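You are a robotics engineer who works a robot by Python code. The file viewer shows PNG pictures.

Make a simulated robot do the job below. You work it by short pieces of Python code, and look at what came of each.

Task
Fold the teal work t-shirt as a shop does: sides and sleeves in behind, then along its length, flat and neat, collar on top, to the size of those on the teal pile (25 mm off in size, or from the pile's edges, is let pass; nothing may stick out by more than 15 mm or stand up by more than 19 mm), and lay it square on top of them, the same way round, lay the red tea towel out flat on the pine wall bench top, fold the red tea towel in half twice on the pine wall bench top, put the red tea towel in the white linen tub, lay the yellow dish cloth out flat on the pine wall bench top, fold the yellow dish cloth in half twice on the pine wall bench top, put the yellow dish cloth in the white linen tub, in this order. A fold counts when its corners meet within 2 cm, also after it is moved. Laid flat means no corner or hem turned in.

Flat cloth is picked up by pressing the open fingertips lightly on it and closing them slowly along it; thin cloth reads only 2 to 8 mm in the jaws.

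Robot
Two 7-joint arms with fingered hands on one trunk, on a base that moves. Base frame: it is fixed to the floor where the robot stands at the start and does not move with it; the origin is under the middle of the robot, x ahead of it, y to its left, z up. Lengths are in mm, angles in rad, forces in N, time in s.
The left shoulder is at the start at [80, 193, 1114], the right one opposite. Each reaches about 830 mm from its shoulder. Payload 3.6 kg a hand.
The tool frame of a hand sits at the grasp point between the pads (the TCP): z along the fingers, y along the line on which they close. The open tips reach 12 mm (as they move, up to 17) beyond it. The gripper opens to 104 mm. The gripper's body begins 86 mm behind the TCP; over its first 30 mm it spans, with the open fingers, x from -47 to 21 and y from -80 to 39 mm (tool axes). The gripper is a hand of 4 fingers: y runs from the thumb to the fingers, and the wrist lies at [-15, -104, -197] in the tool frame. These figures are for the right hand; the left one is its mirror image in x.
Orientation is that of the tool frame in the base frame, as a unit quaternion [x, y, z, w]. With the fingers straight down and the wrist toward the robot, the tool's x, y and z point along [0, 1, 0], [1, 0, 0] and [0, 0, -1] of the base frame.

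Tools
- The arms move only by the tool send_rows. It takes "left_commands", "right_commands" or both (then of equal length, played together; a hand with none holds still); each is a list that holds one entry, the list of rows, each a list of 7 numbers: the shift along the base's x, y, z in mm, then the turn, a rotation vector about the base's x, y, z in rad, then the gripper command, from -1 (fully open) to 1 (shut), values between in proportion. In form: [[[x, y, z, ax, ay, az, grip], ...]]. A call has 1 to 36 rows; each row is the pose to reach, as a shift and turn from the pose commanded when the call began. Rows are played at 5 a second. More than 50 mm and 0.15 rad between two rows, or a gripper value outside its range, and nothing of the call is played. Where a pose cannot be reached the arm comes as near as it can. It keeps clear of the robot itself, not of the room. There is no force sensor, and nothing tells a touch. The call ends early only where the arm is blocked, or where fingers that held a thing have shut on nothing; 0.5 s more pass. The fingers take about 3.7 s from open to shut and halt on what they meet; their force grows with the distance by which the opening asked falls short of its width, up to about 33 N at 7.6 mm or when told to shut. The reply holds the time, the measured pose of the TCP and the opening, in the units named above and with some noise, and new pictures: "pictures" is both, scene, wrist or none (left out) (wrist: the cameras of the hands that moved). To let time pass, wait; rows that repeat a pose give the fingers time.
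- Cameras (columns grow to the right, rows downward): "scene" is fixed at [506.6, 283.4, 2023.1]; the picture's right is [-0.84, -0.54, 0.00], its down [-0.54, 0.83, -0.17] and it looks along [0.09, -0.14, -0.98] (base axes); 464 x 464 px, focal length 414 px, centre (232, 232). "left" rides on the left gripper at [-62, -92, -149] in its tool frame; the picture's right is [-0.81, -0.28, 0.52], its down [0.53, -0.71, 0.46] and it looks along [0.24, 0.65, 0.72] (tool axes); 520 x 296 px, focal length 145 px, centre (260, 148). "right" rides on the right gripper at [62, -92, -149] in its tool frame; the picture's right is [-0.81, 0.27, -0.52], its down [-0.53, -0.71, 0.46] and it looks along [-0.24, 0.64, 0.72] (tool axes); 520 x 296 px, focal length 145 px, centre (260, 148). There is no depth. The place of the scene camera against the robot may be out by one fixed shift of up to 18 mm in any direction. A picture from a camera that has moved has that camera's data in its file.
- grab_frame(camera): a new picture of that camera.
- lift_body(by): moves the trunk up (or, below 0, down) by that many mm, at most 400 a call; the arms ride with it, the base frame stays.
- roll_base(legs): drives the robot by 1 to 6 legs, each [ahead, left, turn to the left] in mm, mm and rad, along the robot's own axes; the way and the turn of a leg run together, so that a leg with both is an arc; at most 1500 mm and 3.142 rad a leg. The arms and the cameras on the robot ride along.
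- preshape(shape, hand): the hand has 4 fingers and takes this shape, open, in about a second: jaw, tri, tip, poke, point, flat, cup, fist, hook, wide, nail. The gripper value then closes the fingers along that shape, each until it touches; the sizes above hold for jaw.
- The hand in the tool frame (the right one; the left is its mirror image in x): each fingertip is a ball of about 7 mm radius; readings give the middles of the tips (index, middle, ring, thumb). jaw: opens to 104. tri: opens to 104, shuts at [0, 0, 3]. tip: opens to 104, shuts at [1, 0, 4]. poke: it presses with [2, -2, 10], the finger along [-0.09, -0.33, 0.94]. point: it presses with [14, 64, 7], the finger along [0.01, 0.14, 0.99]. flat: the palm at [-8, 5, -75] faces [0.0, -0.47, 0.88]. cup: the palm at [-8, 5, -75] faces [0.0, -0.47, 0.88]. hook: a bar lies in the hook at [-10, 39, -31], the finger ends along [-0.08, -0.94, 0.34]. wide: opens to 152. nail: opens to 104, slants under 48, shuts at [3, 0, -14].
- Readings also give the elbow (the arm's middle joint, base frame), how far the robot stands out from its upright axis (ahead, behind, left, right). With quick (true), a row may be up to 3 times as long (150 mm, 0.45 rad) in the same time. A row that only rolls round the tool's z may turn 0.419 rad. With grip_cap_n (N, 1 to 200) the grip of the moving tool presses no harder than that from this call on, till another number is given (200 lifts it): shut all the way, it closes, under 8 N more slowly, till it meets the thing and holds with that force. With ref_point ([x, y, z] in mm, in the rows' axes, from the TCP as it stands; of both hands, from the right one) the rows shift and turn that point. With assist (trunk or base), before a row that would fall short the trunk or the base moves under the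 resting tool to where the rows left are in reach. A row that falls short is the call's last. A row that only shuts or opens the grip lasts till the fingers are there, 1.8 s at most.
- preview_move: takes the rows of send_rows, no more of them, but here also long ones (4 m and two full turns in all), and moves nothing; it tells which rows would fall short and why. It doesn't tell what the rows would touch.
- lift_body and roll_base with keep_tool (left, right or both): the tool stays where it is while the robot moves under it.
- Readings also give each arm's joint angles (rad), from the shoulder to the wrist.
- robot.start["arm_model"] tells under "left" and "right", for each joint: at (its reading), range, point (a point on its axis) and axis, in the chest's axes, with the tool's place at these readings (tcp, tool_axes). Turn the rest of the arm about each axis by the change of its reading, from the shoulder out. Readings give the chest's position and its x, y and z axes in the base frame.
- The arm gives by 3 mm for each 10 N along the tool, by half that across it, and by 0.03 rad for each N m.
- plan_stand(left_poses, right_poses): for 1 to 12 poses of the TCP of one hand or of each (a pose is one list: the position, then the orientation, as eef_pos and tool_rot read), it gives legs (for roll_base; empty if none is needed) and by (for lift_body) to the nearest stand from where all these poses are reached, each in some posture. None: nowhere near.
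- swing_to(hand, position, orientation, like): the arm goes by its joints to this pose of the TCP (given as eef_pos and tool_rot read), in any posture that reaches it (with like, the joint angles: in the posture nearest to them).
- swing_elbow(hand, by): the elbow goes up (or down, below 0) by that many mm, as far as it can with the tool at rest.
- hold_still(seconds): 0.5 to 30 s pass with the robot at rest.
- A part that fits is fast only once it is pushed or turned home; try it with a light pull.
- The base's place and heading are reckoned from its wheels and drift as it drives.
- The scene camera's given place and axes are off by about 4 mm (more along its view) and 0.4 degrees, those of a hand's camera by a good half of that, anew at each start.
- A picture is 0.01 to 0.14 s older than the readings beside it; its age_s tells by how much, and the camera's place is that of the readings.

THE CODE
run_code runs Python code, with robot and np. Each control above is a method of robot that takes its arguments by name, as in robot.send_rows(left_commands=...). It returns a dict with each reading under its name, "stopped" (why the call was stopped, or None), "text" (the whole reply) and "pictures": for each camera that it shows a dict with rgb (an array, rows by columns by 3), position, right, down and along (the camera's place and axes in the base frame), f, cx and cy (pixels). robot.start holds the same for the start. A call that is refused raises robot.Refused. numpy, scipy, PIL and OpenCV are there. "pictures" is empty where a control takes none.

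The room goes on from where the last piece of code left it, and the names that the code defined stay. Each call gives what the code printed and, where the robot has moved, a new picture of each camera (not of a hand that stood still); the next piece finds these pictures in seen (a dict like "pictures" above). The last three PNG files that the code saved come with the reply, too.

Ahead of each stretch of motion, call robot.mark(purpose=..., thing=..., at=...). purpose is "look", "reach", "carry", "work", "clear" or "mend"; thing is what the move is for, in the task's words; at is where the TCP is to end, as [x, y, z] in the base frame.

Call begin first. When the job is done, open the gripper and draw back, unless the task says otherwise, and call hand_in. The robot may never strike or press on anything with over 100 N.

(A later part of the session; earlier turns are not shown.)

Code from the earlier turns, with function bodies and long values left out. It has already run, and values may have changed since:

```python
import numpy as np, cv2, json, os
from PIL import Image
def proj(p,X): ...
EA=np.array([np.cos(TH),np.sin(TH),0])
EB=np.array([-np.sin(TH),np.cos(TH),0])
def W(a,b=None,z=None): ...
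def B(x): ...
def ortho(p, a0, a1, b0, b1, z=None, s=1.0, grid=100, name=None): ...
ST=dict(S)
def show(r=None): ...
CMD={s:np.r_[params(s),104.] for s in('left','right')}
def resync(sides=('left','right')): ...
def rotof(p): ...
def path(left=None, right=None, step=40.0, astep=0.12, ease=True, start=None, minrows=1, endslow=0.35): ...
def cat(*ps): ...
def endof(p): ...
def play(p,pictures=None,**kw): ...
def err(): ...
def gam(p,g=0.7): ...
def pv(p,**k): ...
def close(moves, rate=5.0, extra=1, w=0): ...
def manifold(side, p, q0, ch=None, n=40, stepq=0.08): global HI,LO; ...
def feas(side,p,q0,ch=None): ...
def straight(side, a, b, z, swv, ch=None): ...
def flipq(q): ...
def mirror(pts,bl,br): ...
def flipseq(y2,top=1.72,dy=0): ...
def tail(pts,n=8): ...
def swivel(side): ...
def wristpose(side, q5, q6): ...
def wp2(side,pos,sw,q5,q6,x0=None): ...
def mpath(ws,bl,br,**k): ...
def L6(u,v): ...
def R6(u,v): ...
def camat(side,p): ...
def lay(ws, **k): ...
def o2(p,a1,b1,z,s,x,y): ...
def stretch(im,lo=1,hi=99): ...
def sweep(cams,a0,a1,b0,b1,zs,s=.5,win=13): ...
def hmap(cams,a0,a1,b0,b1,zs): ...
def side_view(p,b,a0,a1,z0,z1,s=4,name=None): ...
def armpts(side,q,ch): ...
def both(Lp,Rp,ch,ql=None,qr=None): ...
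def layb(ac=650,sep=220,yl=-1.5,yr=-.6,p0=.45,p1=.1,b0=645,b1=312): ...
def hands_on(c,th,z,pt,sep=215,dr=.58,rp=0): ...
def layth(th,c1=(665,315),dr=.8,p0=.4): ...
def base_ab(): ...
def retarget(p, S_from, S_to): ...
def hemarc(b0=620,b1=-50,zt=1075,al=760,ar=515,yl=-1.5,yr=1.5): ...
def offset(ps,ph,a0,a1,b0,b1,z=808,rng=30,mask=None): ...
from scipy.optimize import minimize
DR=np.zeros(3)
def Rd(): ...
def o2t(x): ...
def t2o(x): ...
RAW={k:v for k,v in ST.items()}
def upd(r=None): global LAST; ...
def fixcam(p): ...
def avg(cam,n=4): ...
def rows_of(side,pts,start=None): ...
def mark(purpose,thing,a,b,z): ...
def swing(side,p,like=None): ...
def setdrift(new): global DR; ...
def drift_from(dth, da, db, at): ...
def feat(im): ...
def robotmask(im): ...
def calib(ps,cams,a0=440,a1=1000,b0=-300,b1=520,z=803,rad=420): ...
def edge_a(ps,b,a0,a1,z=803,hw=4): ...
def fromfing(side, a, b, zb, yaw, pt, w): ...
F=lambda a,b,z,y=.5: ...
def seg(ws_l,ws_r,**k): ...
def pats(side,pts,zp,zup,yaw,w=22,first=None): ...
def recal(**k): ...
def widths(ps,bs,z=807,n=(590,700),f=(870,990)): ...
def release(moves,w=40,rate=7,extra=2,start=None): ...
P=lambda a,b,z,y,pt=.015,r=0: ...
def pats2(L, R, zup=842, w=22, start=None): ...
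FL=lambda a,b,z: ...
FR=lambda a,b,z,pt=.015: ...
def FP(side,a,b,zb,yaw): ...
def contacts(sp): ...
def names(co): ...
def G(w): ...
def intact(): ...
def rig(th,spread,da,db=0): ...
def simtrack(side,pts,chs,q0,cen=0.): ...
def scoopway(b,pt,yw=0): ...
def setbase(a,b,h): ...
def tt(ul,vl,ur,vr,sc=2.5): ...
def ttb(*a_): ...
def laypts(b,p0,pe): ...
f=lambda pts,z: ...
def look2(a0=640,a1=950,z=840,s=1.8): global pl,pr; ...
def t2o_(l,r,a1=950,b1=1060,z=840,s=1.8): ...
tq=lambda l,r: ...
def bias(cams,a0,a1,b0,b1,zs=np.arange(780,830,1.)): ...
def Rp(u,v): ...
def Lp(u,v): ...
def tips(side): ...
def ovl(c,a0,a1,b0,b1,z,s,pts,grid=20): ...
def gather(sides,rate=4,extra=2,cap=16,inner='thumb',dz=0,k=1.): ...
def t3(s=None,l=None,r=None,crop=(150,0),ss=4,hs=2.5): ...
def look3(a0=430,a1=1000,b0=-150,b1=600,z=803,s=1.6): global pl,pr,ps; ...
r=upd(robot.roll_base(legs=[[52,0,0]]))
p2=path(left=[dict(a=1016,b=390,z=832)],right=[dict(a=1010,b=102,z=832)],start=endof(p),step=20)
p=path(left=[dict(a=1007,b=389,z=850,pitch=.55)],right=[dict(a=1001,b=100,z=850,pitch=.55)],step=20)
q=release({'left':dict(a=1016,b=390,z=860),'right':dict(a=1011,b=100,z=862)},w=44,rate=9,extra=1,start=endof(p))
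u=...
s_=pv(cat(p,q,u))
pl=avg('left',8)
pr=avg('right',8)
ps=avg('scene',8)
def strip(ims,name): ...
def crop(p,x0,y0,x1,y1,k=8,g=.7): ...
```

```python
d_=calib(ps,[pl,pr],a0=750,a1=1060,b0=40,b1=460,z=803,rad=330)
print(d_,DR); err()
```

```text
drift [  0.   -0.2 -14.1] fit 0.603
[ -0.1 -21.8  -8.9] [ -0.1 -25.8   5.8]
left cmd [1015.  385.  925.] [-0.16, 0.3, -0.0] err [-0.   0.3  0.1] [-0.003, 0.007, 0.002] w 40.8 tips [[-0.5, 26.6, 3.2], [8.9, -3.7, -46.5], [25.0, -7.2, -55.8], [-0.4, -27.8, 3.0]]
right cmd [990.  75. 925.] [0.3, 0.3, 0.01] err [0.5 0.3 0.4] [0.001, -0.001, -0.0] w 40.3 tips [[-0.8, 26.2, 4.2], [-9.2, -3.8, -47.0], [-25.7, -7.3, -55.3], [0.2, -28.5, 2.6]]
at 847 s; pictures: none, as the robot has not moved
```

```python
def calib2(ps,cams,poly,z=803,rad=300,excl=(),f=lambda im:im[...,1]/(im[...,0]+5.)):
    poly=np.array(poly,float);a0,b0=poly.min(0)-30;a1,b1=poly.max(0)+30;s=1
    def ft(im):
        g=f(im.astype(np.float32));return (cv2.GaussianBlur(g,(0,0),2.5)-cv2.GaussianBlur(g,(0,0),12)).astype(np.float32)
    A=ortho(ps,a0,a1,b0,b1,z=z,s=s,grid=0);aa=a1-(np.arange(A.shape[0])+.5);bb=b1-(np.arange(A.shape[1])+.5);Bb,Aa=np.meshgrid(bb,aa)
    m=np.zeros(A.shape[:2],np.uint8);cv2.fillPoly(m,[np.c_[b1-poly[:,1],a1-poly[:,0]].astype(np.int32)],1)
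    m=(m>0)&~cv2.dilate(robotmask(A).astype(np.uint8),np.ones((15,15))).astype(bool)
    for (ea,eb,er) in excl: m&=np.hypot(Aa-ea,Bb-eb)>er
    fa=ft(A);ca,cb=poly.mean(0);Hs=[]
    for c in cams:
        H=ortho(c,a0,a1,b0,b1,z=z,s=s,grid=0);pc=B(c['position']);ok=cv2.erode((H.sum(2)>10).astype(np.uint8),np.ones((31,31)))>0
        mm=m&ok&(np.hypot(Aa-pc[0],Bb-pc[1])<rad)
        if mm.sum()>1500: Hs.append((ft(H),mm))
    def sc(x,Hs):
        th=x[0]/500;A2=ca+x[1]+(Aa-ca)*np.cos(th)-(Bb-cb)*np.sin(th);B2=cb+x[2]+(Aa-ca)*np.sin(th)+(Bb-cb)*np.cos(th)
        u=(b1-B2-.5).astype(np.float32);v=(a1-A2-.5).astype(np.float32)
        return -np.mean([np.corrcoef(fa[mm],cv2.remap(h,u,v,1)[mm])[0,1] for h,mm in Hs])
    x0=min(([0,i,j] for i in range(-16,17,4) for j in range(-16,17,4)),key=lambda x:sc(x,Hs))
    o=minimize(sc,x0,args=(Hs,),method='Nelder-Mead',options=dict(xatol=.1,fatol=1e-5,initial_simplex=np.array(x0)+np.vstack([np.zeros(3),3*np.eye(3)])));x=o.x
    print('drift',np.round([x[0]/500,x[1],x[2]],3).tolist(),'fit',round(-o.fun,3),len(Hs));return drift_from(x[0]/500,x[1],x[2],(ca,cb))
d_=calib2(ps,[pl,pr],[(820,420),(1015,395),(1020,130),(940,80),(780,105)],excl=[(930,405,45),(895,85,45)])
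def tippose(digit,a,b,zc,yaw,pt,w,roll=0):
    # 'tip' shape: pose that puts the ball centre of a digit at (a,b,zc)
    p=np.array([0,0,0,yaw,pt,roll,w],float);off=rotof(p).apply([0,-(w/2+7.7),2.8] if digit=='thumb' else [0,w/2+6.3,3.7])
    p[:3]=np.array([a,b,zc])-np.array([off@EA,off@EB,off[2]]);return tuple(p)
```

```text
drift [0.003, 1.884, 5.414] fit 0.893 2
at 847 s; pictures: none, as the robot has not moved
```

```python
setdrift(d_); resync()
T_=lambda a,b,z,w=60:tippose('thumb',a,b,z,-.5,.35,w)
p1=path(left=[(1035,386,845,.05,0,0,26),(1037,386,812,.05,-.015,0,26)],right=[T_(962,82,840),T_(964,81,812.5)],step=26)
st=endof(p1)
cl=CMD['left']
n=9
Lc=np.array([st['left']]*n); k=np.minimum(np.arange(1,n+1)/7,1)
Lc[:,6]=26*(1-k); Lc[:,0]-=12*k; Lc[:,2]-=.8*k
Rr=path(right=[T_(983,74,812.3),T_(1008,63,812.3),T_(1043,41,814)],start=st,step=12,ease=False,minrows=n)['right']
print(len(Rr))
if len(Rr)!=n: Rr=Rr[np.linspace(0,len(Rr)-1,n).round().astype(int)]
p2={'left':Lc,'right':Rr}
p3=path(left=[dict(a=1022,z=832,pitch=.25),dict(a=1016,z=850,pitch=.7)],right=[T_(1046,40,840),(1020,55,885,-.25,.2,0,34)],start=endof(p2),step=22)
s_=pv(cat(p1,p2,p3)); print(s_)
if 'every row' in s_:
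    mark('mend','red tea towel',1037,386,812); play(p1); err()
    play(p2,grip_cap_n=12); play(p3); show(); look3(800,1150,-20,480,s=2)
```

```text
9
28 rows: every row is in reach
left cmd [1037.  386.  812.] [0.05, -0.02, 0.0] err [-0.1 -0.6  1.8] [0.001, 0.002, -0.002] w 25.0 tips [[-0.2, 20.2, 3.5], [8.4, -3.8, -48.0], [24.7, -7.2, -55.3], [-0.4, -20.4, 3.5]]
right cmd [994.2  64.5 828.1] [-0.5, 0.35, 0.0] err [-0.4 -0.7 -0.2] [-0.005, -0.0, -0.0] w 59.0 tips [[0.4, 35.3, 4.3], [-9.2, -3.8, -47.0], [-25.7, -7.3, -55.3], [0.2, -37.4, 3.1]]
left abz [1015.7  385.7  849.9] w 10.4 y [0.77, 0.05, 0.64] z [0.64, 0.03, -0.77] q [1.21, 0.42, -0.84, 1.43, -0.39, -0.78, 1.2] elb [569.3 552.8 930. ]
right abz [1019.8   54.5  885. ] w 35.4 y [0.95, -0.24, 0.2] z [0.19, -0.05, -0.98] q [1.45, 0.36, -0.65, 1.26, 0.2, -1.24, 0.72] elb [620.  -32.5 986. ]
base ab [294.7 251.5] head -0.003 chest [ 349.5  253.3 1155. ] travel [-378.0, 158.0] t 855.2 stopped None
at 855 s; pictures: scene, right, left, l.png, r.png, o.png
```

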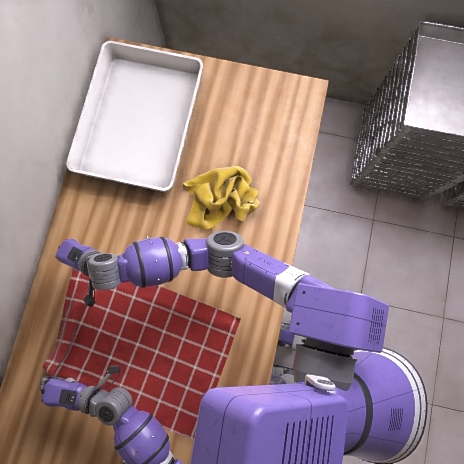

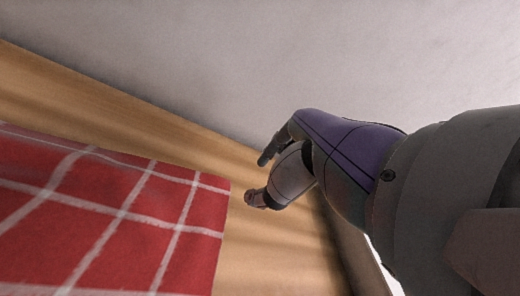

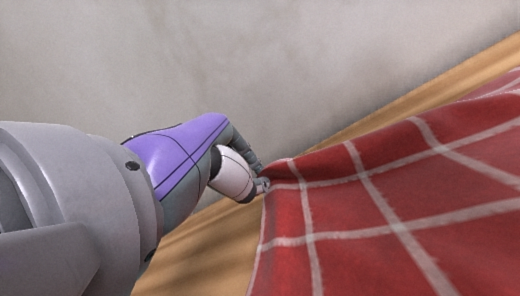

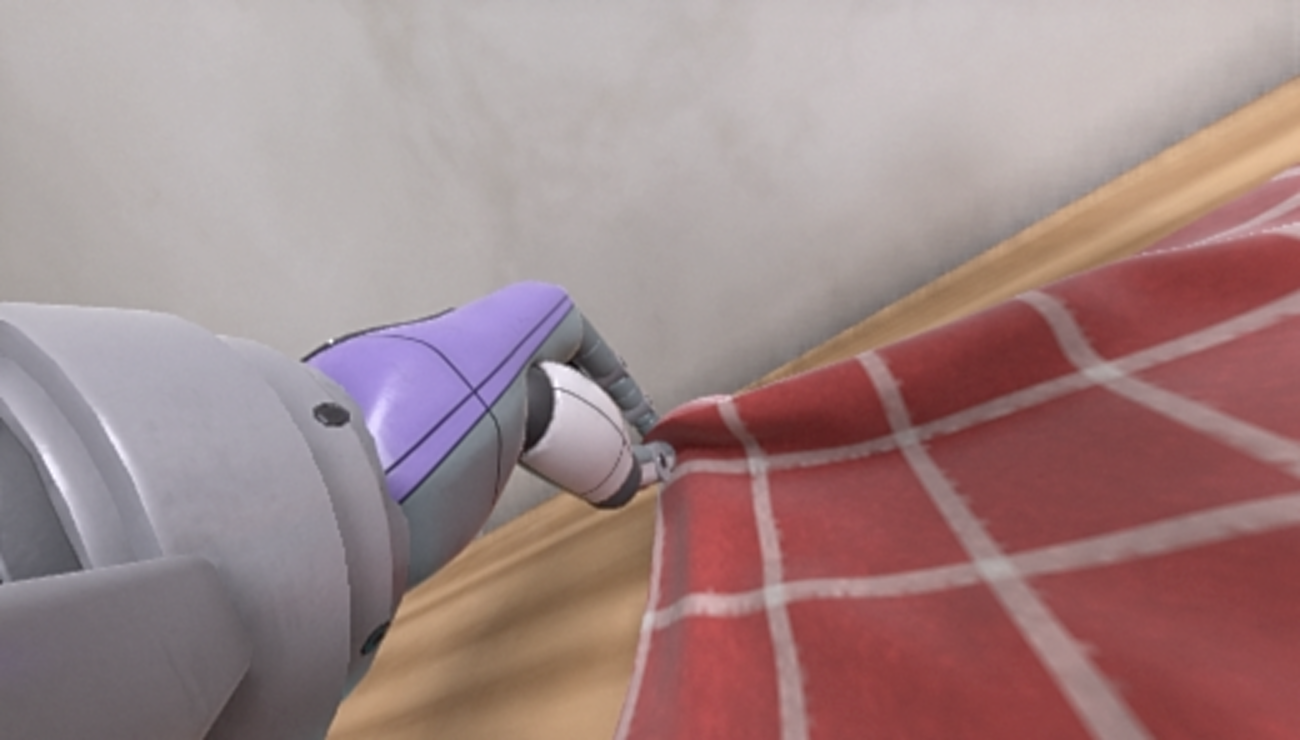

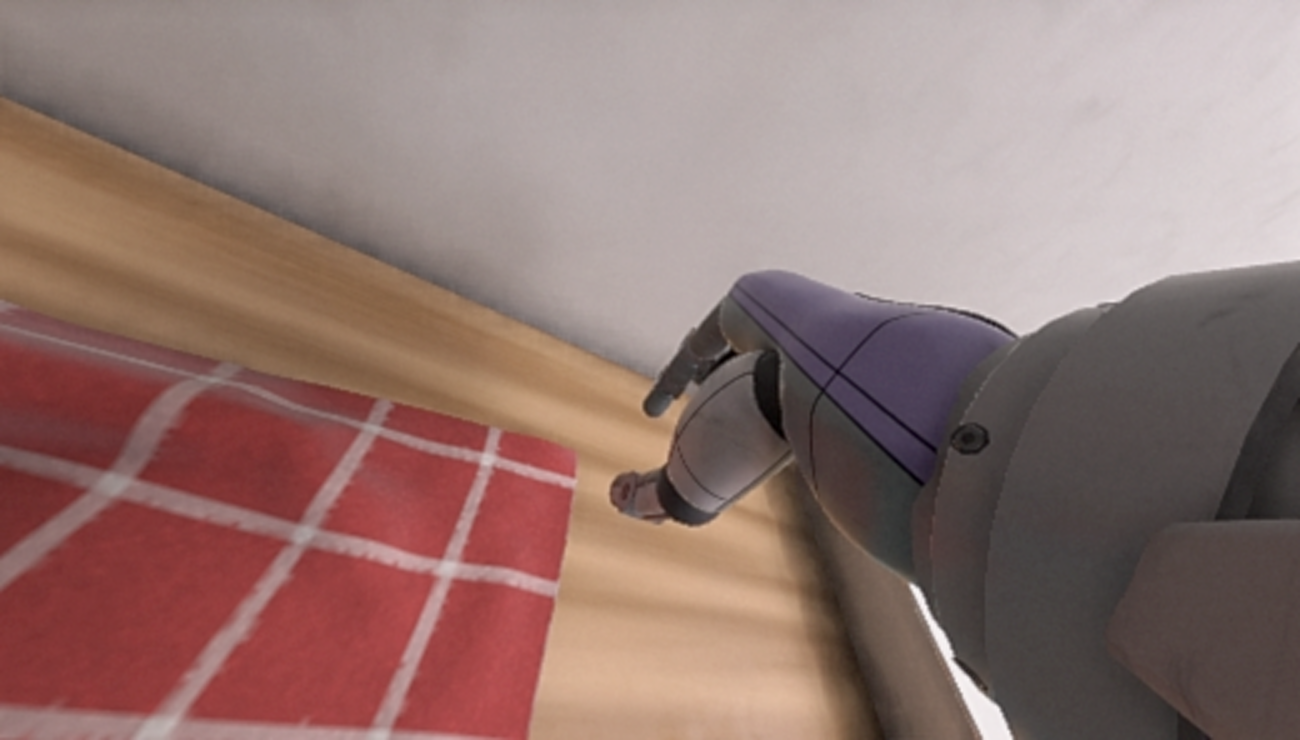

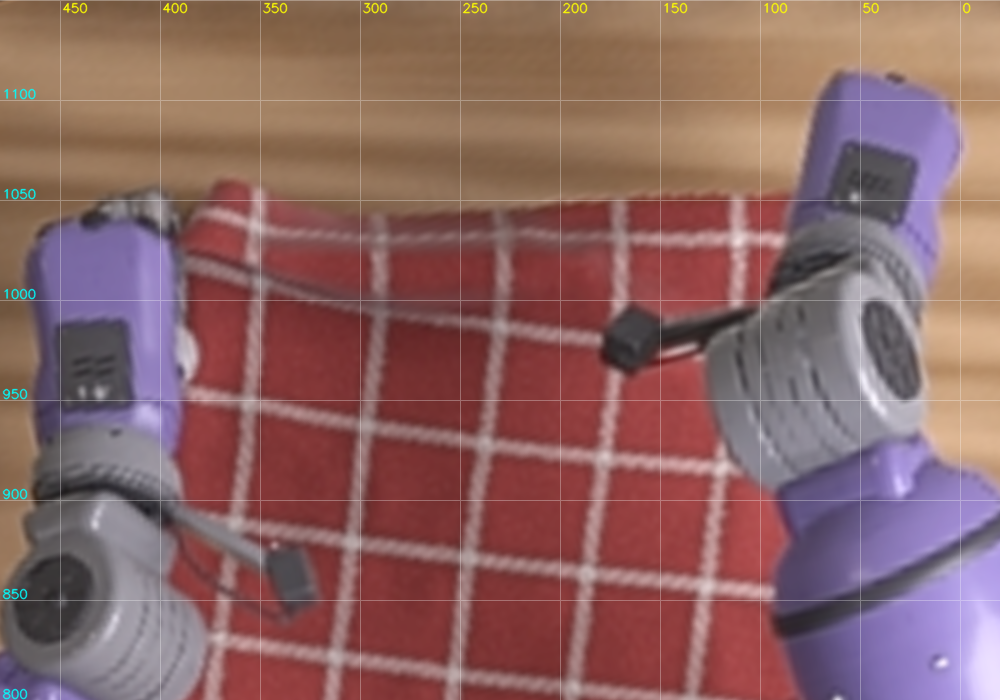

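```python
p=path(left=[dict(a=1008,z=833,pitch=.7),dict(a=1007,z=824,pitch=.65),dict(a=1028,b=384,z=823,pitch=.6)],step=9,ease=False)
q=release({'left':dict(a=1042,b=384,z=836,pitch=.5)},w=44,rate=9,extra=1,start=endof(p))
u=path(left=[dict(a=1046,z=860,pitch=.4),dict(a=1045,b=380,z=890,yaw=-.1,pitch=.15,w=34)],start=endof(q),step=25)
s_=pv(cat(p,q,u)); print(s_)
if 'every row' in s_:
    mark('mend','red tea towel',1042,384,836); play(cat(p,q)); mark('clear','red tea towel',1045,380,890); play(u); show(); look3(480,1150,-20,520,s=1.6)
```

```text
18 rows: every row is in reach
left abz [1044.6  379.4  889.6] w 35.1 y [0.99, -0.1, 0.14] z [0.14, -0.01, -0.99] q [1.66, 0.31, -0.88, 1.0, 0.61, -1.03, 0.44] elb [ 651.4  519.3 1034. ]
right abz [1019.9   54.4  884.9] w 33.8 y [0.95, -0.24, 0.2] z [0.19, -0.05, -0.98] q [1.46, 0.36, -0.65, 1.26, 0.2, -1.24, 0.72] elb [620.  -32.5 986. ]
base ab [294.7 251.5] head -0.003 chest [ 349.7  253.1 1154.6] travel [-378.0, 158.0] t 859.8 stopped None
at 860 s; pictures: scene, left, l.png, r.png, o.png
```

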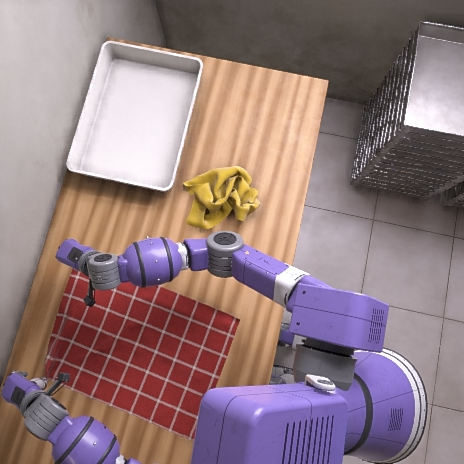

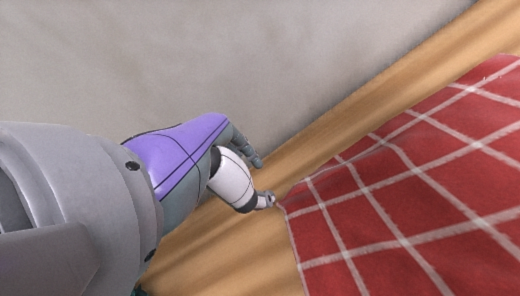

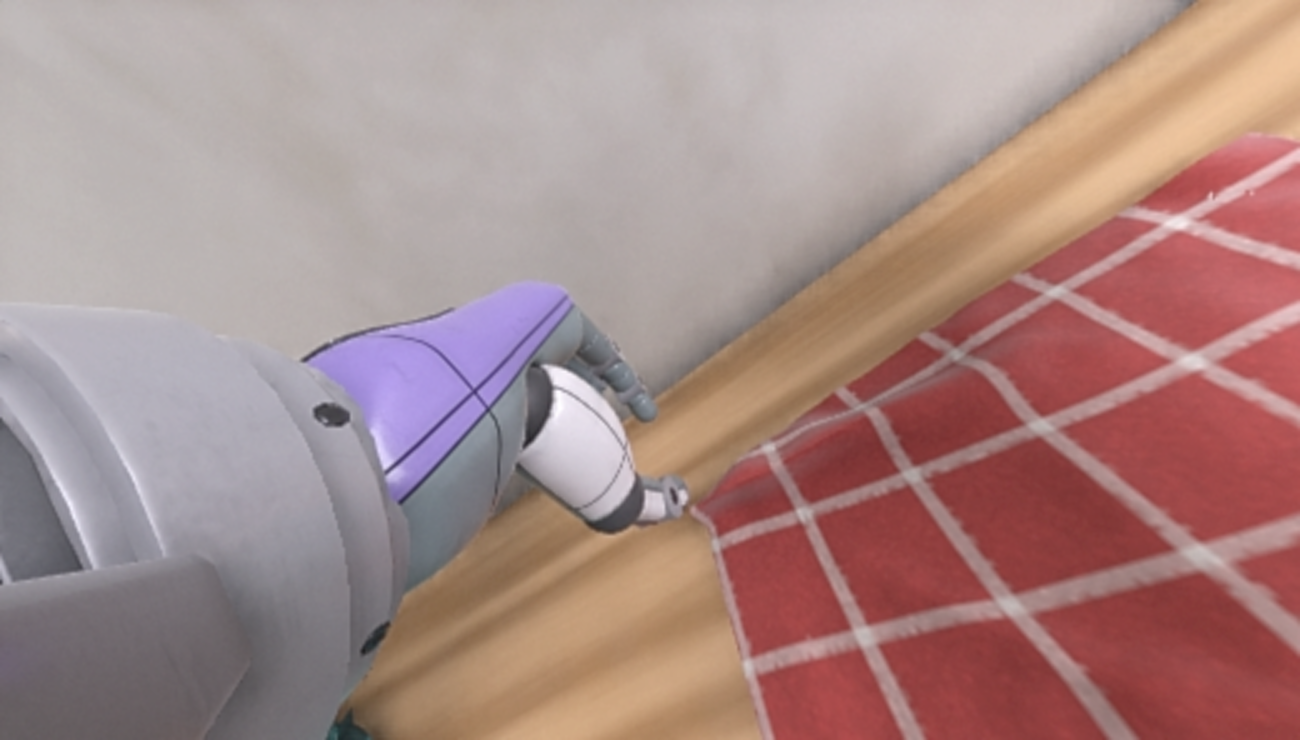

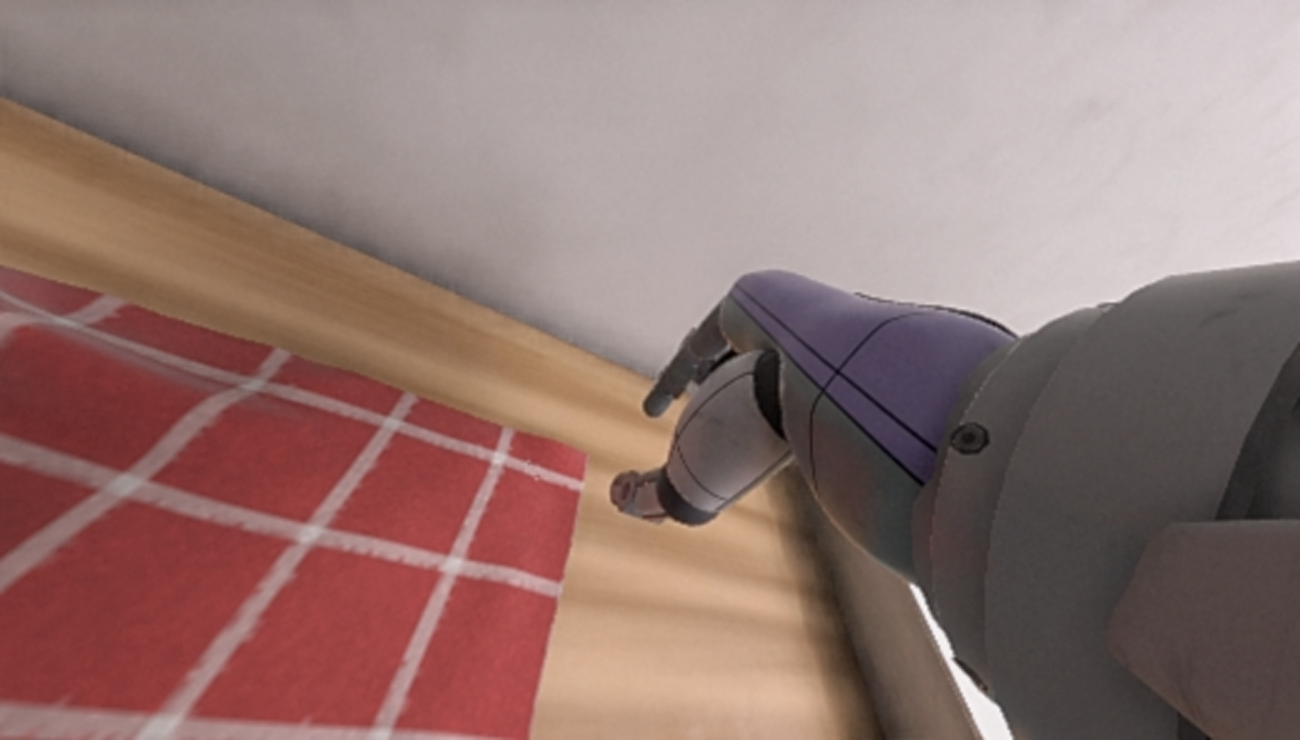

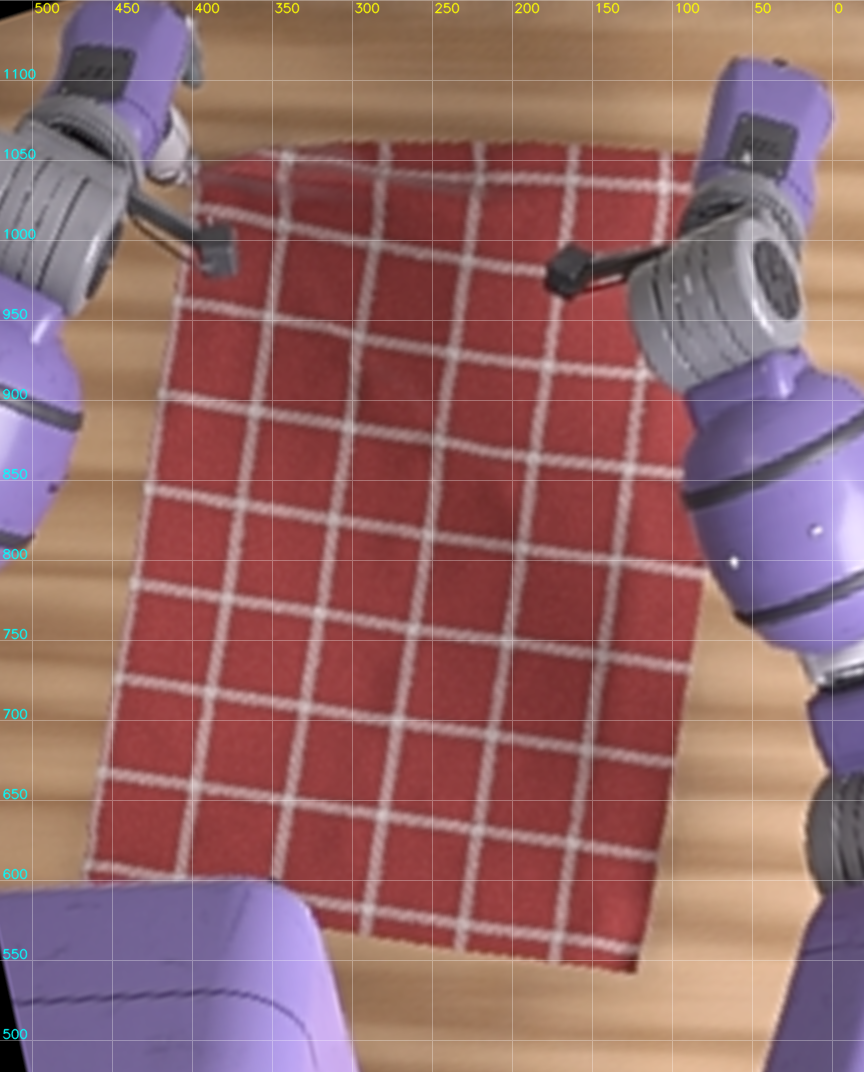

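```python
pl=avg('left',8);pr=avg('right',8);ps=avg('scene',8)
strip([ortho(gam(c,.7),960,1120,280,440,z=804,s=3.5,grid=20) for c in (ps,pl)],'b.png')
strip([crop(pl,250,150,370,240,10)],'c.png')
print(B(pl['position']),B(pr['position']))
```

```text
[ 926.1  328.9 1023.6] [ 918.9  143.5 1012.1]
at 860 s; pictures: b.png, c.png
```

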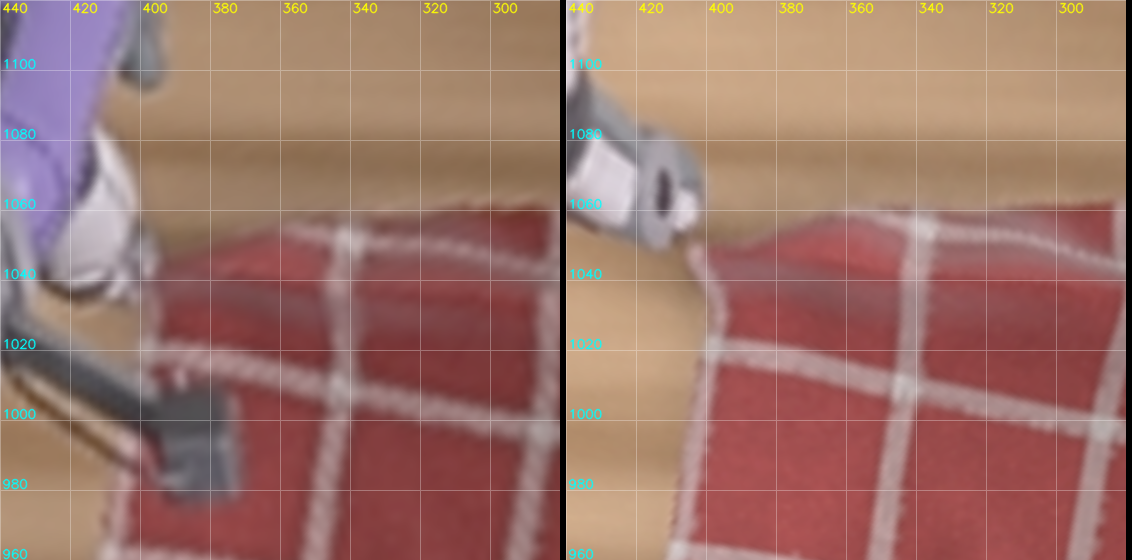

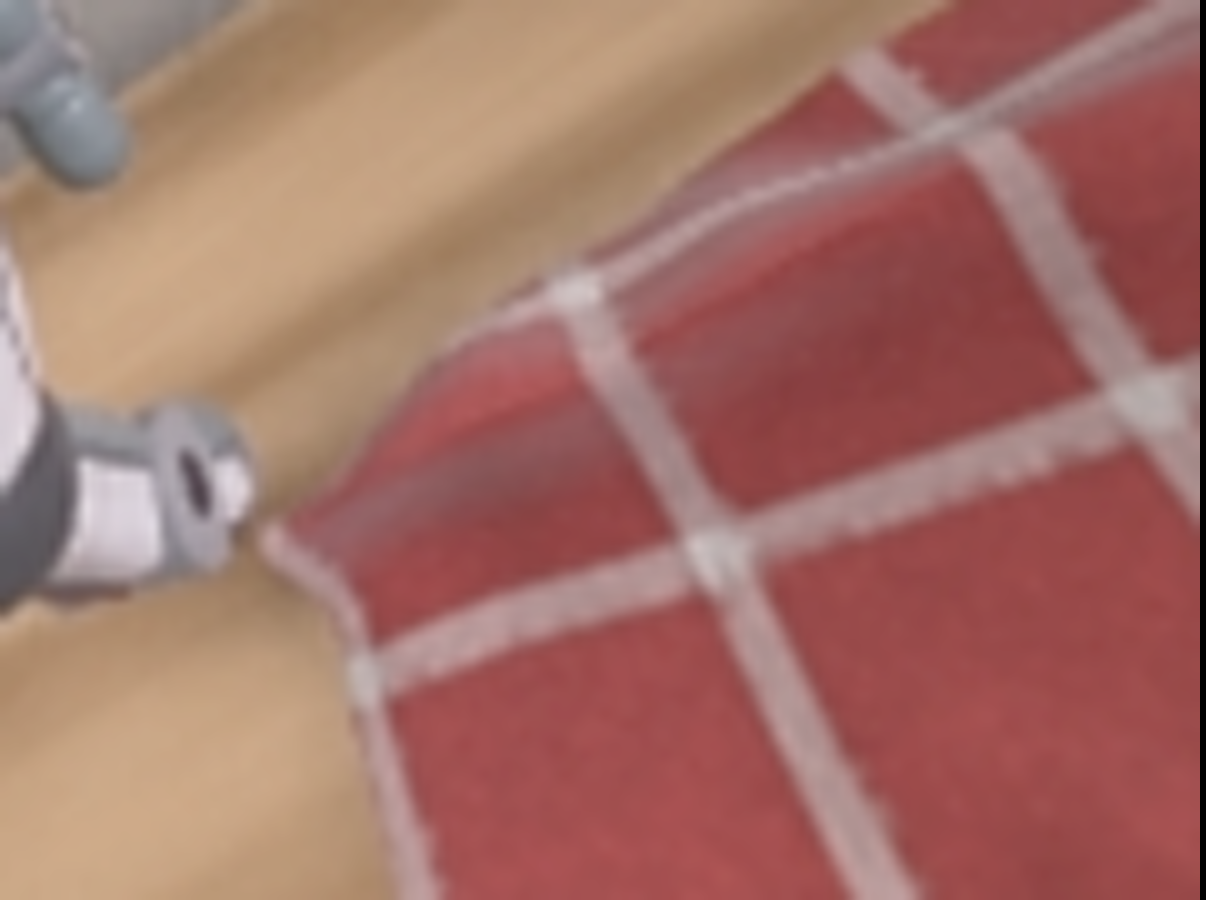

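```python
print({k:v for k,v in RAW.items() if 'stand' in k or 'out' in k})
for a_ in (1055,1065,1075): print(a_,pv(path(left=[(a_,375,811,-.16,-.015,0,30)]))[:150])
p1=path(left=[(1041,368,845,-.05,.08,0,36),(1040,368,816,-.05,.05,0,36)],step=22)
p2=close({'left':{}},rate=5,extra=1) if 0 else None
s_=pv(p1); print(s_)
if 'every row' in s_:
    mark('mend','red tea towel',1040,368,816); play(p1)
    play(close({'left':{}},rate=6,extra=1),grip_cap_n=12); print(ST['left_gripper_width'])
    p=path(left=[dict(a=1038,z=840,pitch=.35),dict(a=1034,z=860,pitch=.7)],step=20); print(pv(p)); play(p); show()
    look3(900,1150,200,480,s=3)
```

```text
{'stands out': [800.0, 260.0, 340.0, 360.0], "left joints allow a turn about the tool's z of": [0.698, -1.047], "right joints allow a turn about the tool's z of": [1.047, -1.396], 'left hand out of reach, approached as far as the arm can': 'row 19 (row 19: the arm is stretched; short by 23.0 mm and 0.0 rad)'}
1055 4 rows: left hand would fall short: row 4 (row 4: the arm is stretched; short by 5.0 mm and 0.017 rad; the last pose is in reach with the trunk moved 
1065 4 rows: left hand would fall short: row 4 (row 4: the arm is stretched; short by 16.0 mm and 0.035 rad; the last pose is in reach with the trunk moved
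1075 4 rows: left hand would fall short: row 3, 4 (row 3: the arm is stretched; short by 12.0 mm and 0.017 rad; the last pose is in reach with the trunk mo
6 rows: every row is in reach
10.9
8 rows: every row is in reach
left abz [1033.5  367.2  859.7] w 6.5 y [0.77, -0.04, 0.64] z [0.64, -0.03, -0.77] q [1.26, 0.39, -0.82, 1.35, -0.28, -0.65, 1.09] elb [581.5 544.3 939. ]
right abz [1019.9   54.4  885. ] w 33.8 y [0.95, -0.24, 0.2] z [0.19, -0.05, -0.98] q [1.45, 0.36, -0.65, 1.26, 0.2, -1.24, 0.72] elb [620.  -32.5 986. ]
base ab [294.7 251.5] head -0.003 chest [ 349.6  253.3 1154.7] travel [-378.0, 158.0] t 866.2 stopped None
at 866 s; pictures: scene, left, l.png, r.png, o.png
```

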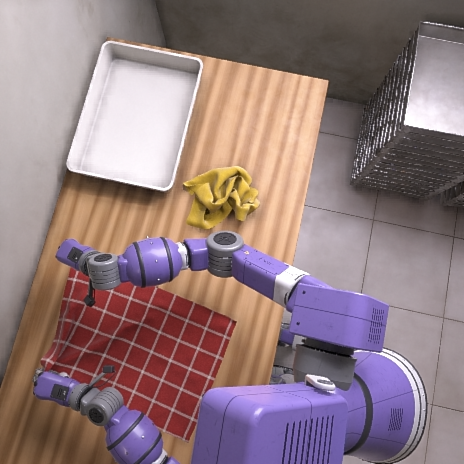

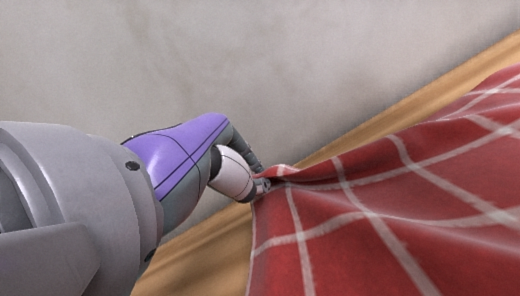

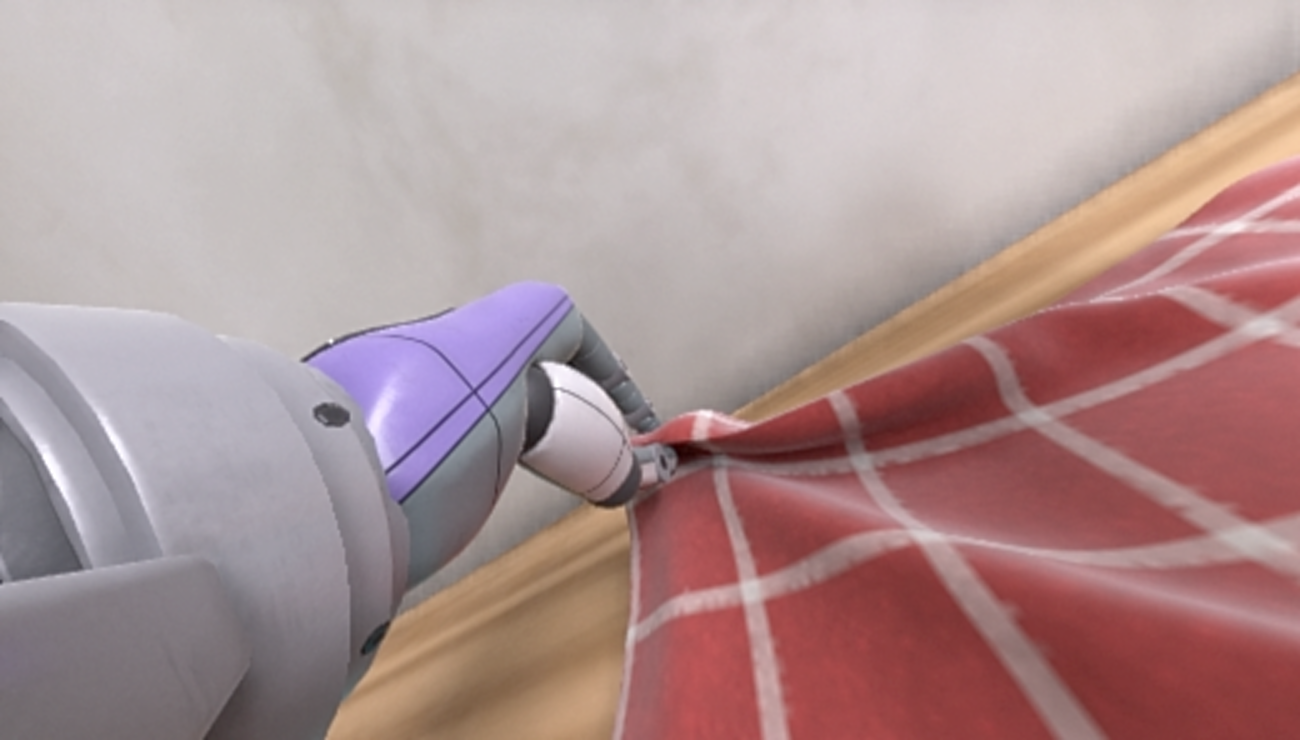

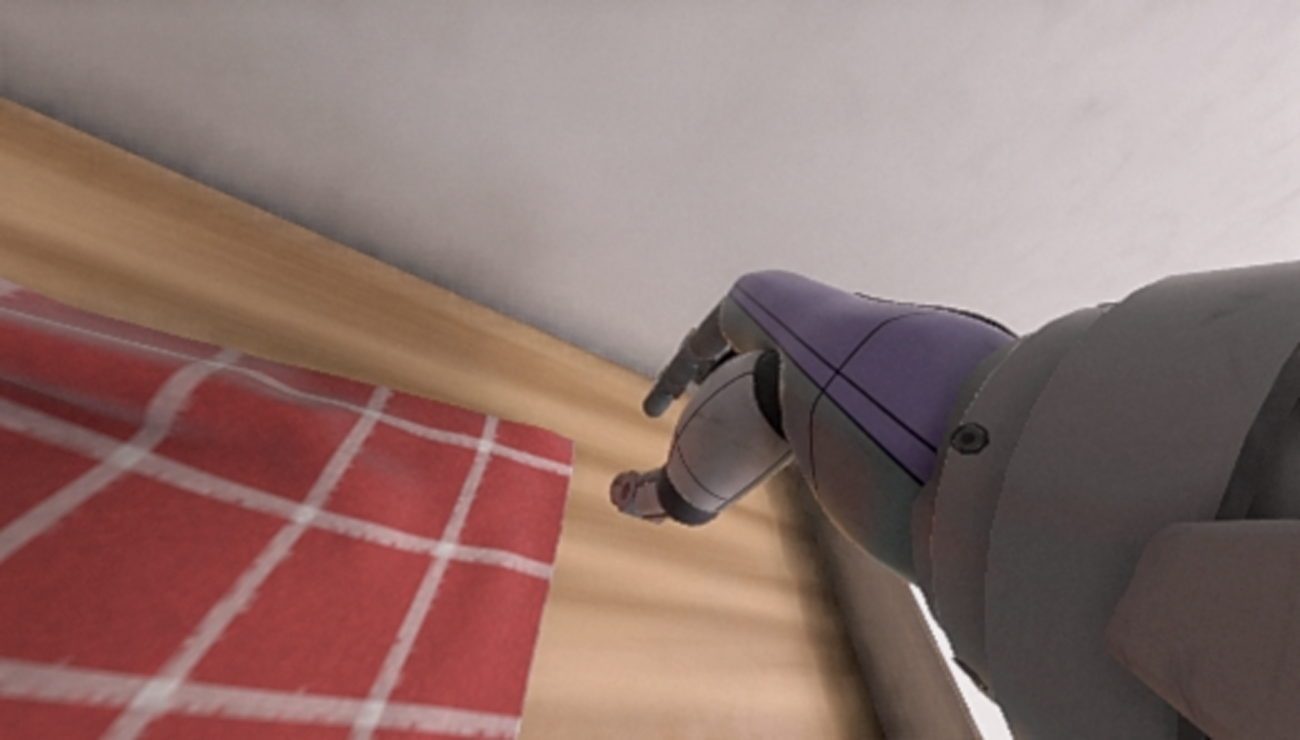

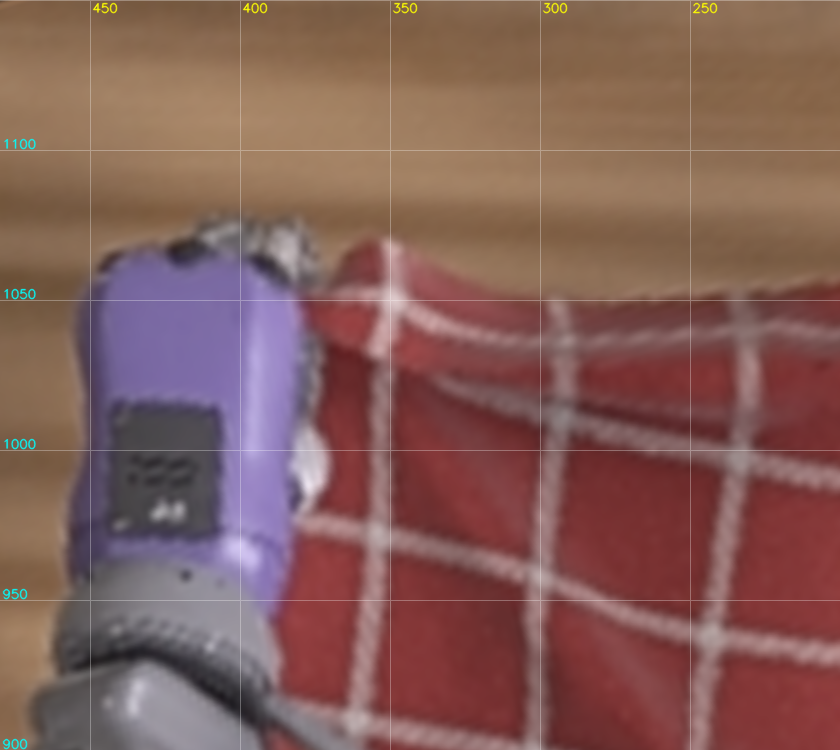

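```python
p=path(right=[(1030,95,880,.55,.35,0,34)],step=30,astep=.14)
s_=pv(p); print(s_)
if 'every row' in s_:
    mark('look','red tea towel',1030,95,880); play(p); pr=avg('right',8)
    u,v=proj(pr,W(1034,367,855))[:2] if 1 else (0,0); print(u,v)
    x0,y0=int(max(0,u-45)),int(max(0,v-35))
    strip([crop(pr,x0,y0,x0+100,y0+80,10)],'c.png')
```

```text
8 rows: every row is in reach
154.30453430921352 67.93605315210192
at 868 s; pictures: scene, right, c.png
```

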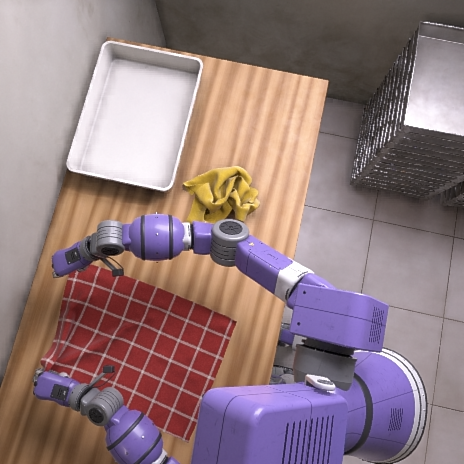

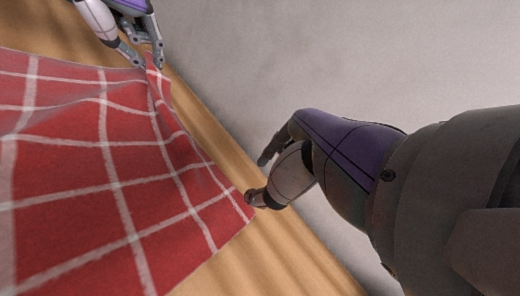

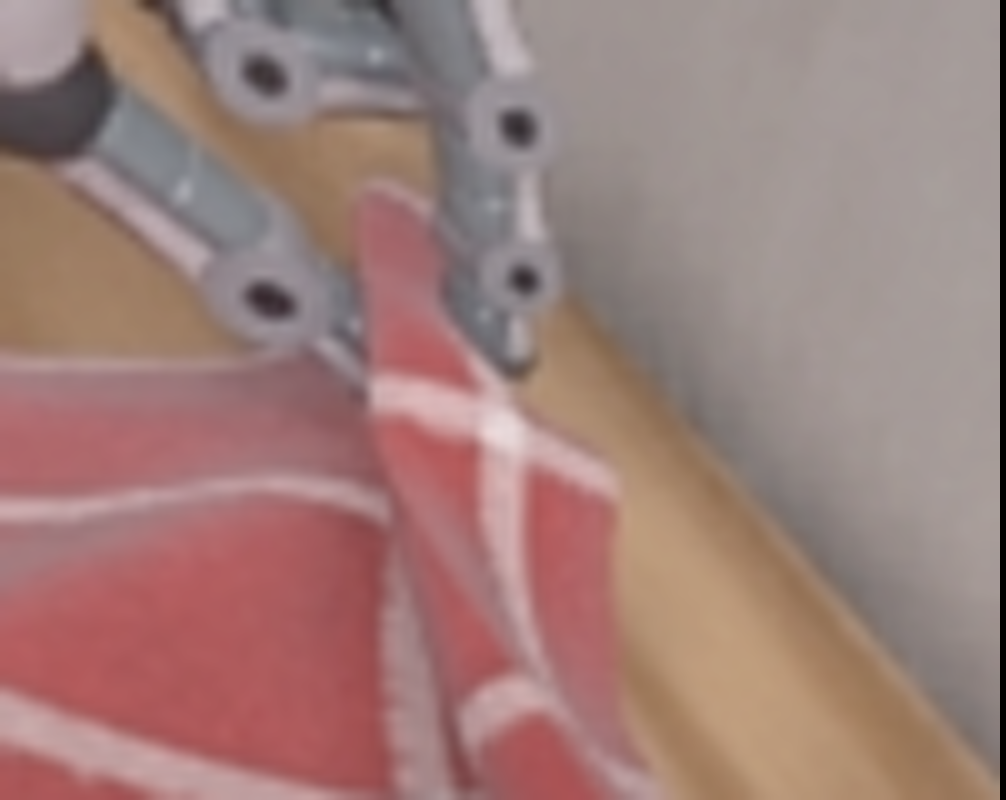

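```python
p=path(left=[dict(a=1020,z=838,pitch=.7),dict(a=1004,z=822.5,pitch=.62)],step=12,ease=False)
q=release({'left':dict(a=1000,z=833,pitch=.55)},w=46,rate=9.5,extra=1,start=endof(p))
u=path(left=[dict(a=992,z=865,pitch=.5),dict(a=900,b=400,z=905,yaw=-.1,pitch=.15,w=22),dict(a=810,b=440,z=900,yaw=0,pitch=0)],right=[dict(a=1000,z=890),dict(a=880,b=130,z=905,yaw=.2,pitch=.15,w=22),dict(a=770,b=145,z=900,yaw=0,pitch=0)],start={**CMD,**endof(q)},step=40)
s_=pv(cat(p,q)); print(s_, pv(u))
if 'every row' in s_:
    mark('mend','red tea towel',1000,367,833); play(cat(p,q)); mark('reach','red tea towel',600,300,900); play(u)
    r=upd(robot.roll_base(legs=[[-205,25,0]])); resync(); print(r['stopped']); show(); look3(430,1150,-20,520,s=1.6)
```

```text
11 rows: every row is in reach 10 rows: every row is in reach
None
left abz [609.  464.6 900. ] w 23.1 y [1.0, 0.0, -0.01] z [-0.01, -0.0, -1.0] q [1.31, 0.87, -0.78, 2.13, 0.7, -1.55, 0.92] elb [ 336.5  696.2 1007. ]
right abz [569.2 169.1 899.9] w 22.6 y [1.0, 0.0, 0.0] z [0.0, -0.0, -1.0] q [1.2, 0.57, -0.73, 2.26, 0.46, -1.85, 0.93] elb [354.  -66.6 946. ]
base ab [ 94.7 278. ] head -0.008 chest [ 148.6  278.6 1154.5] travel [-378.0, 158.0] t 875.3 stopped None
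at 875 s; pictures: scene, right, left, l.png, r.png, o.png
```

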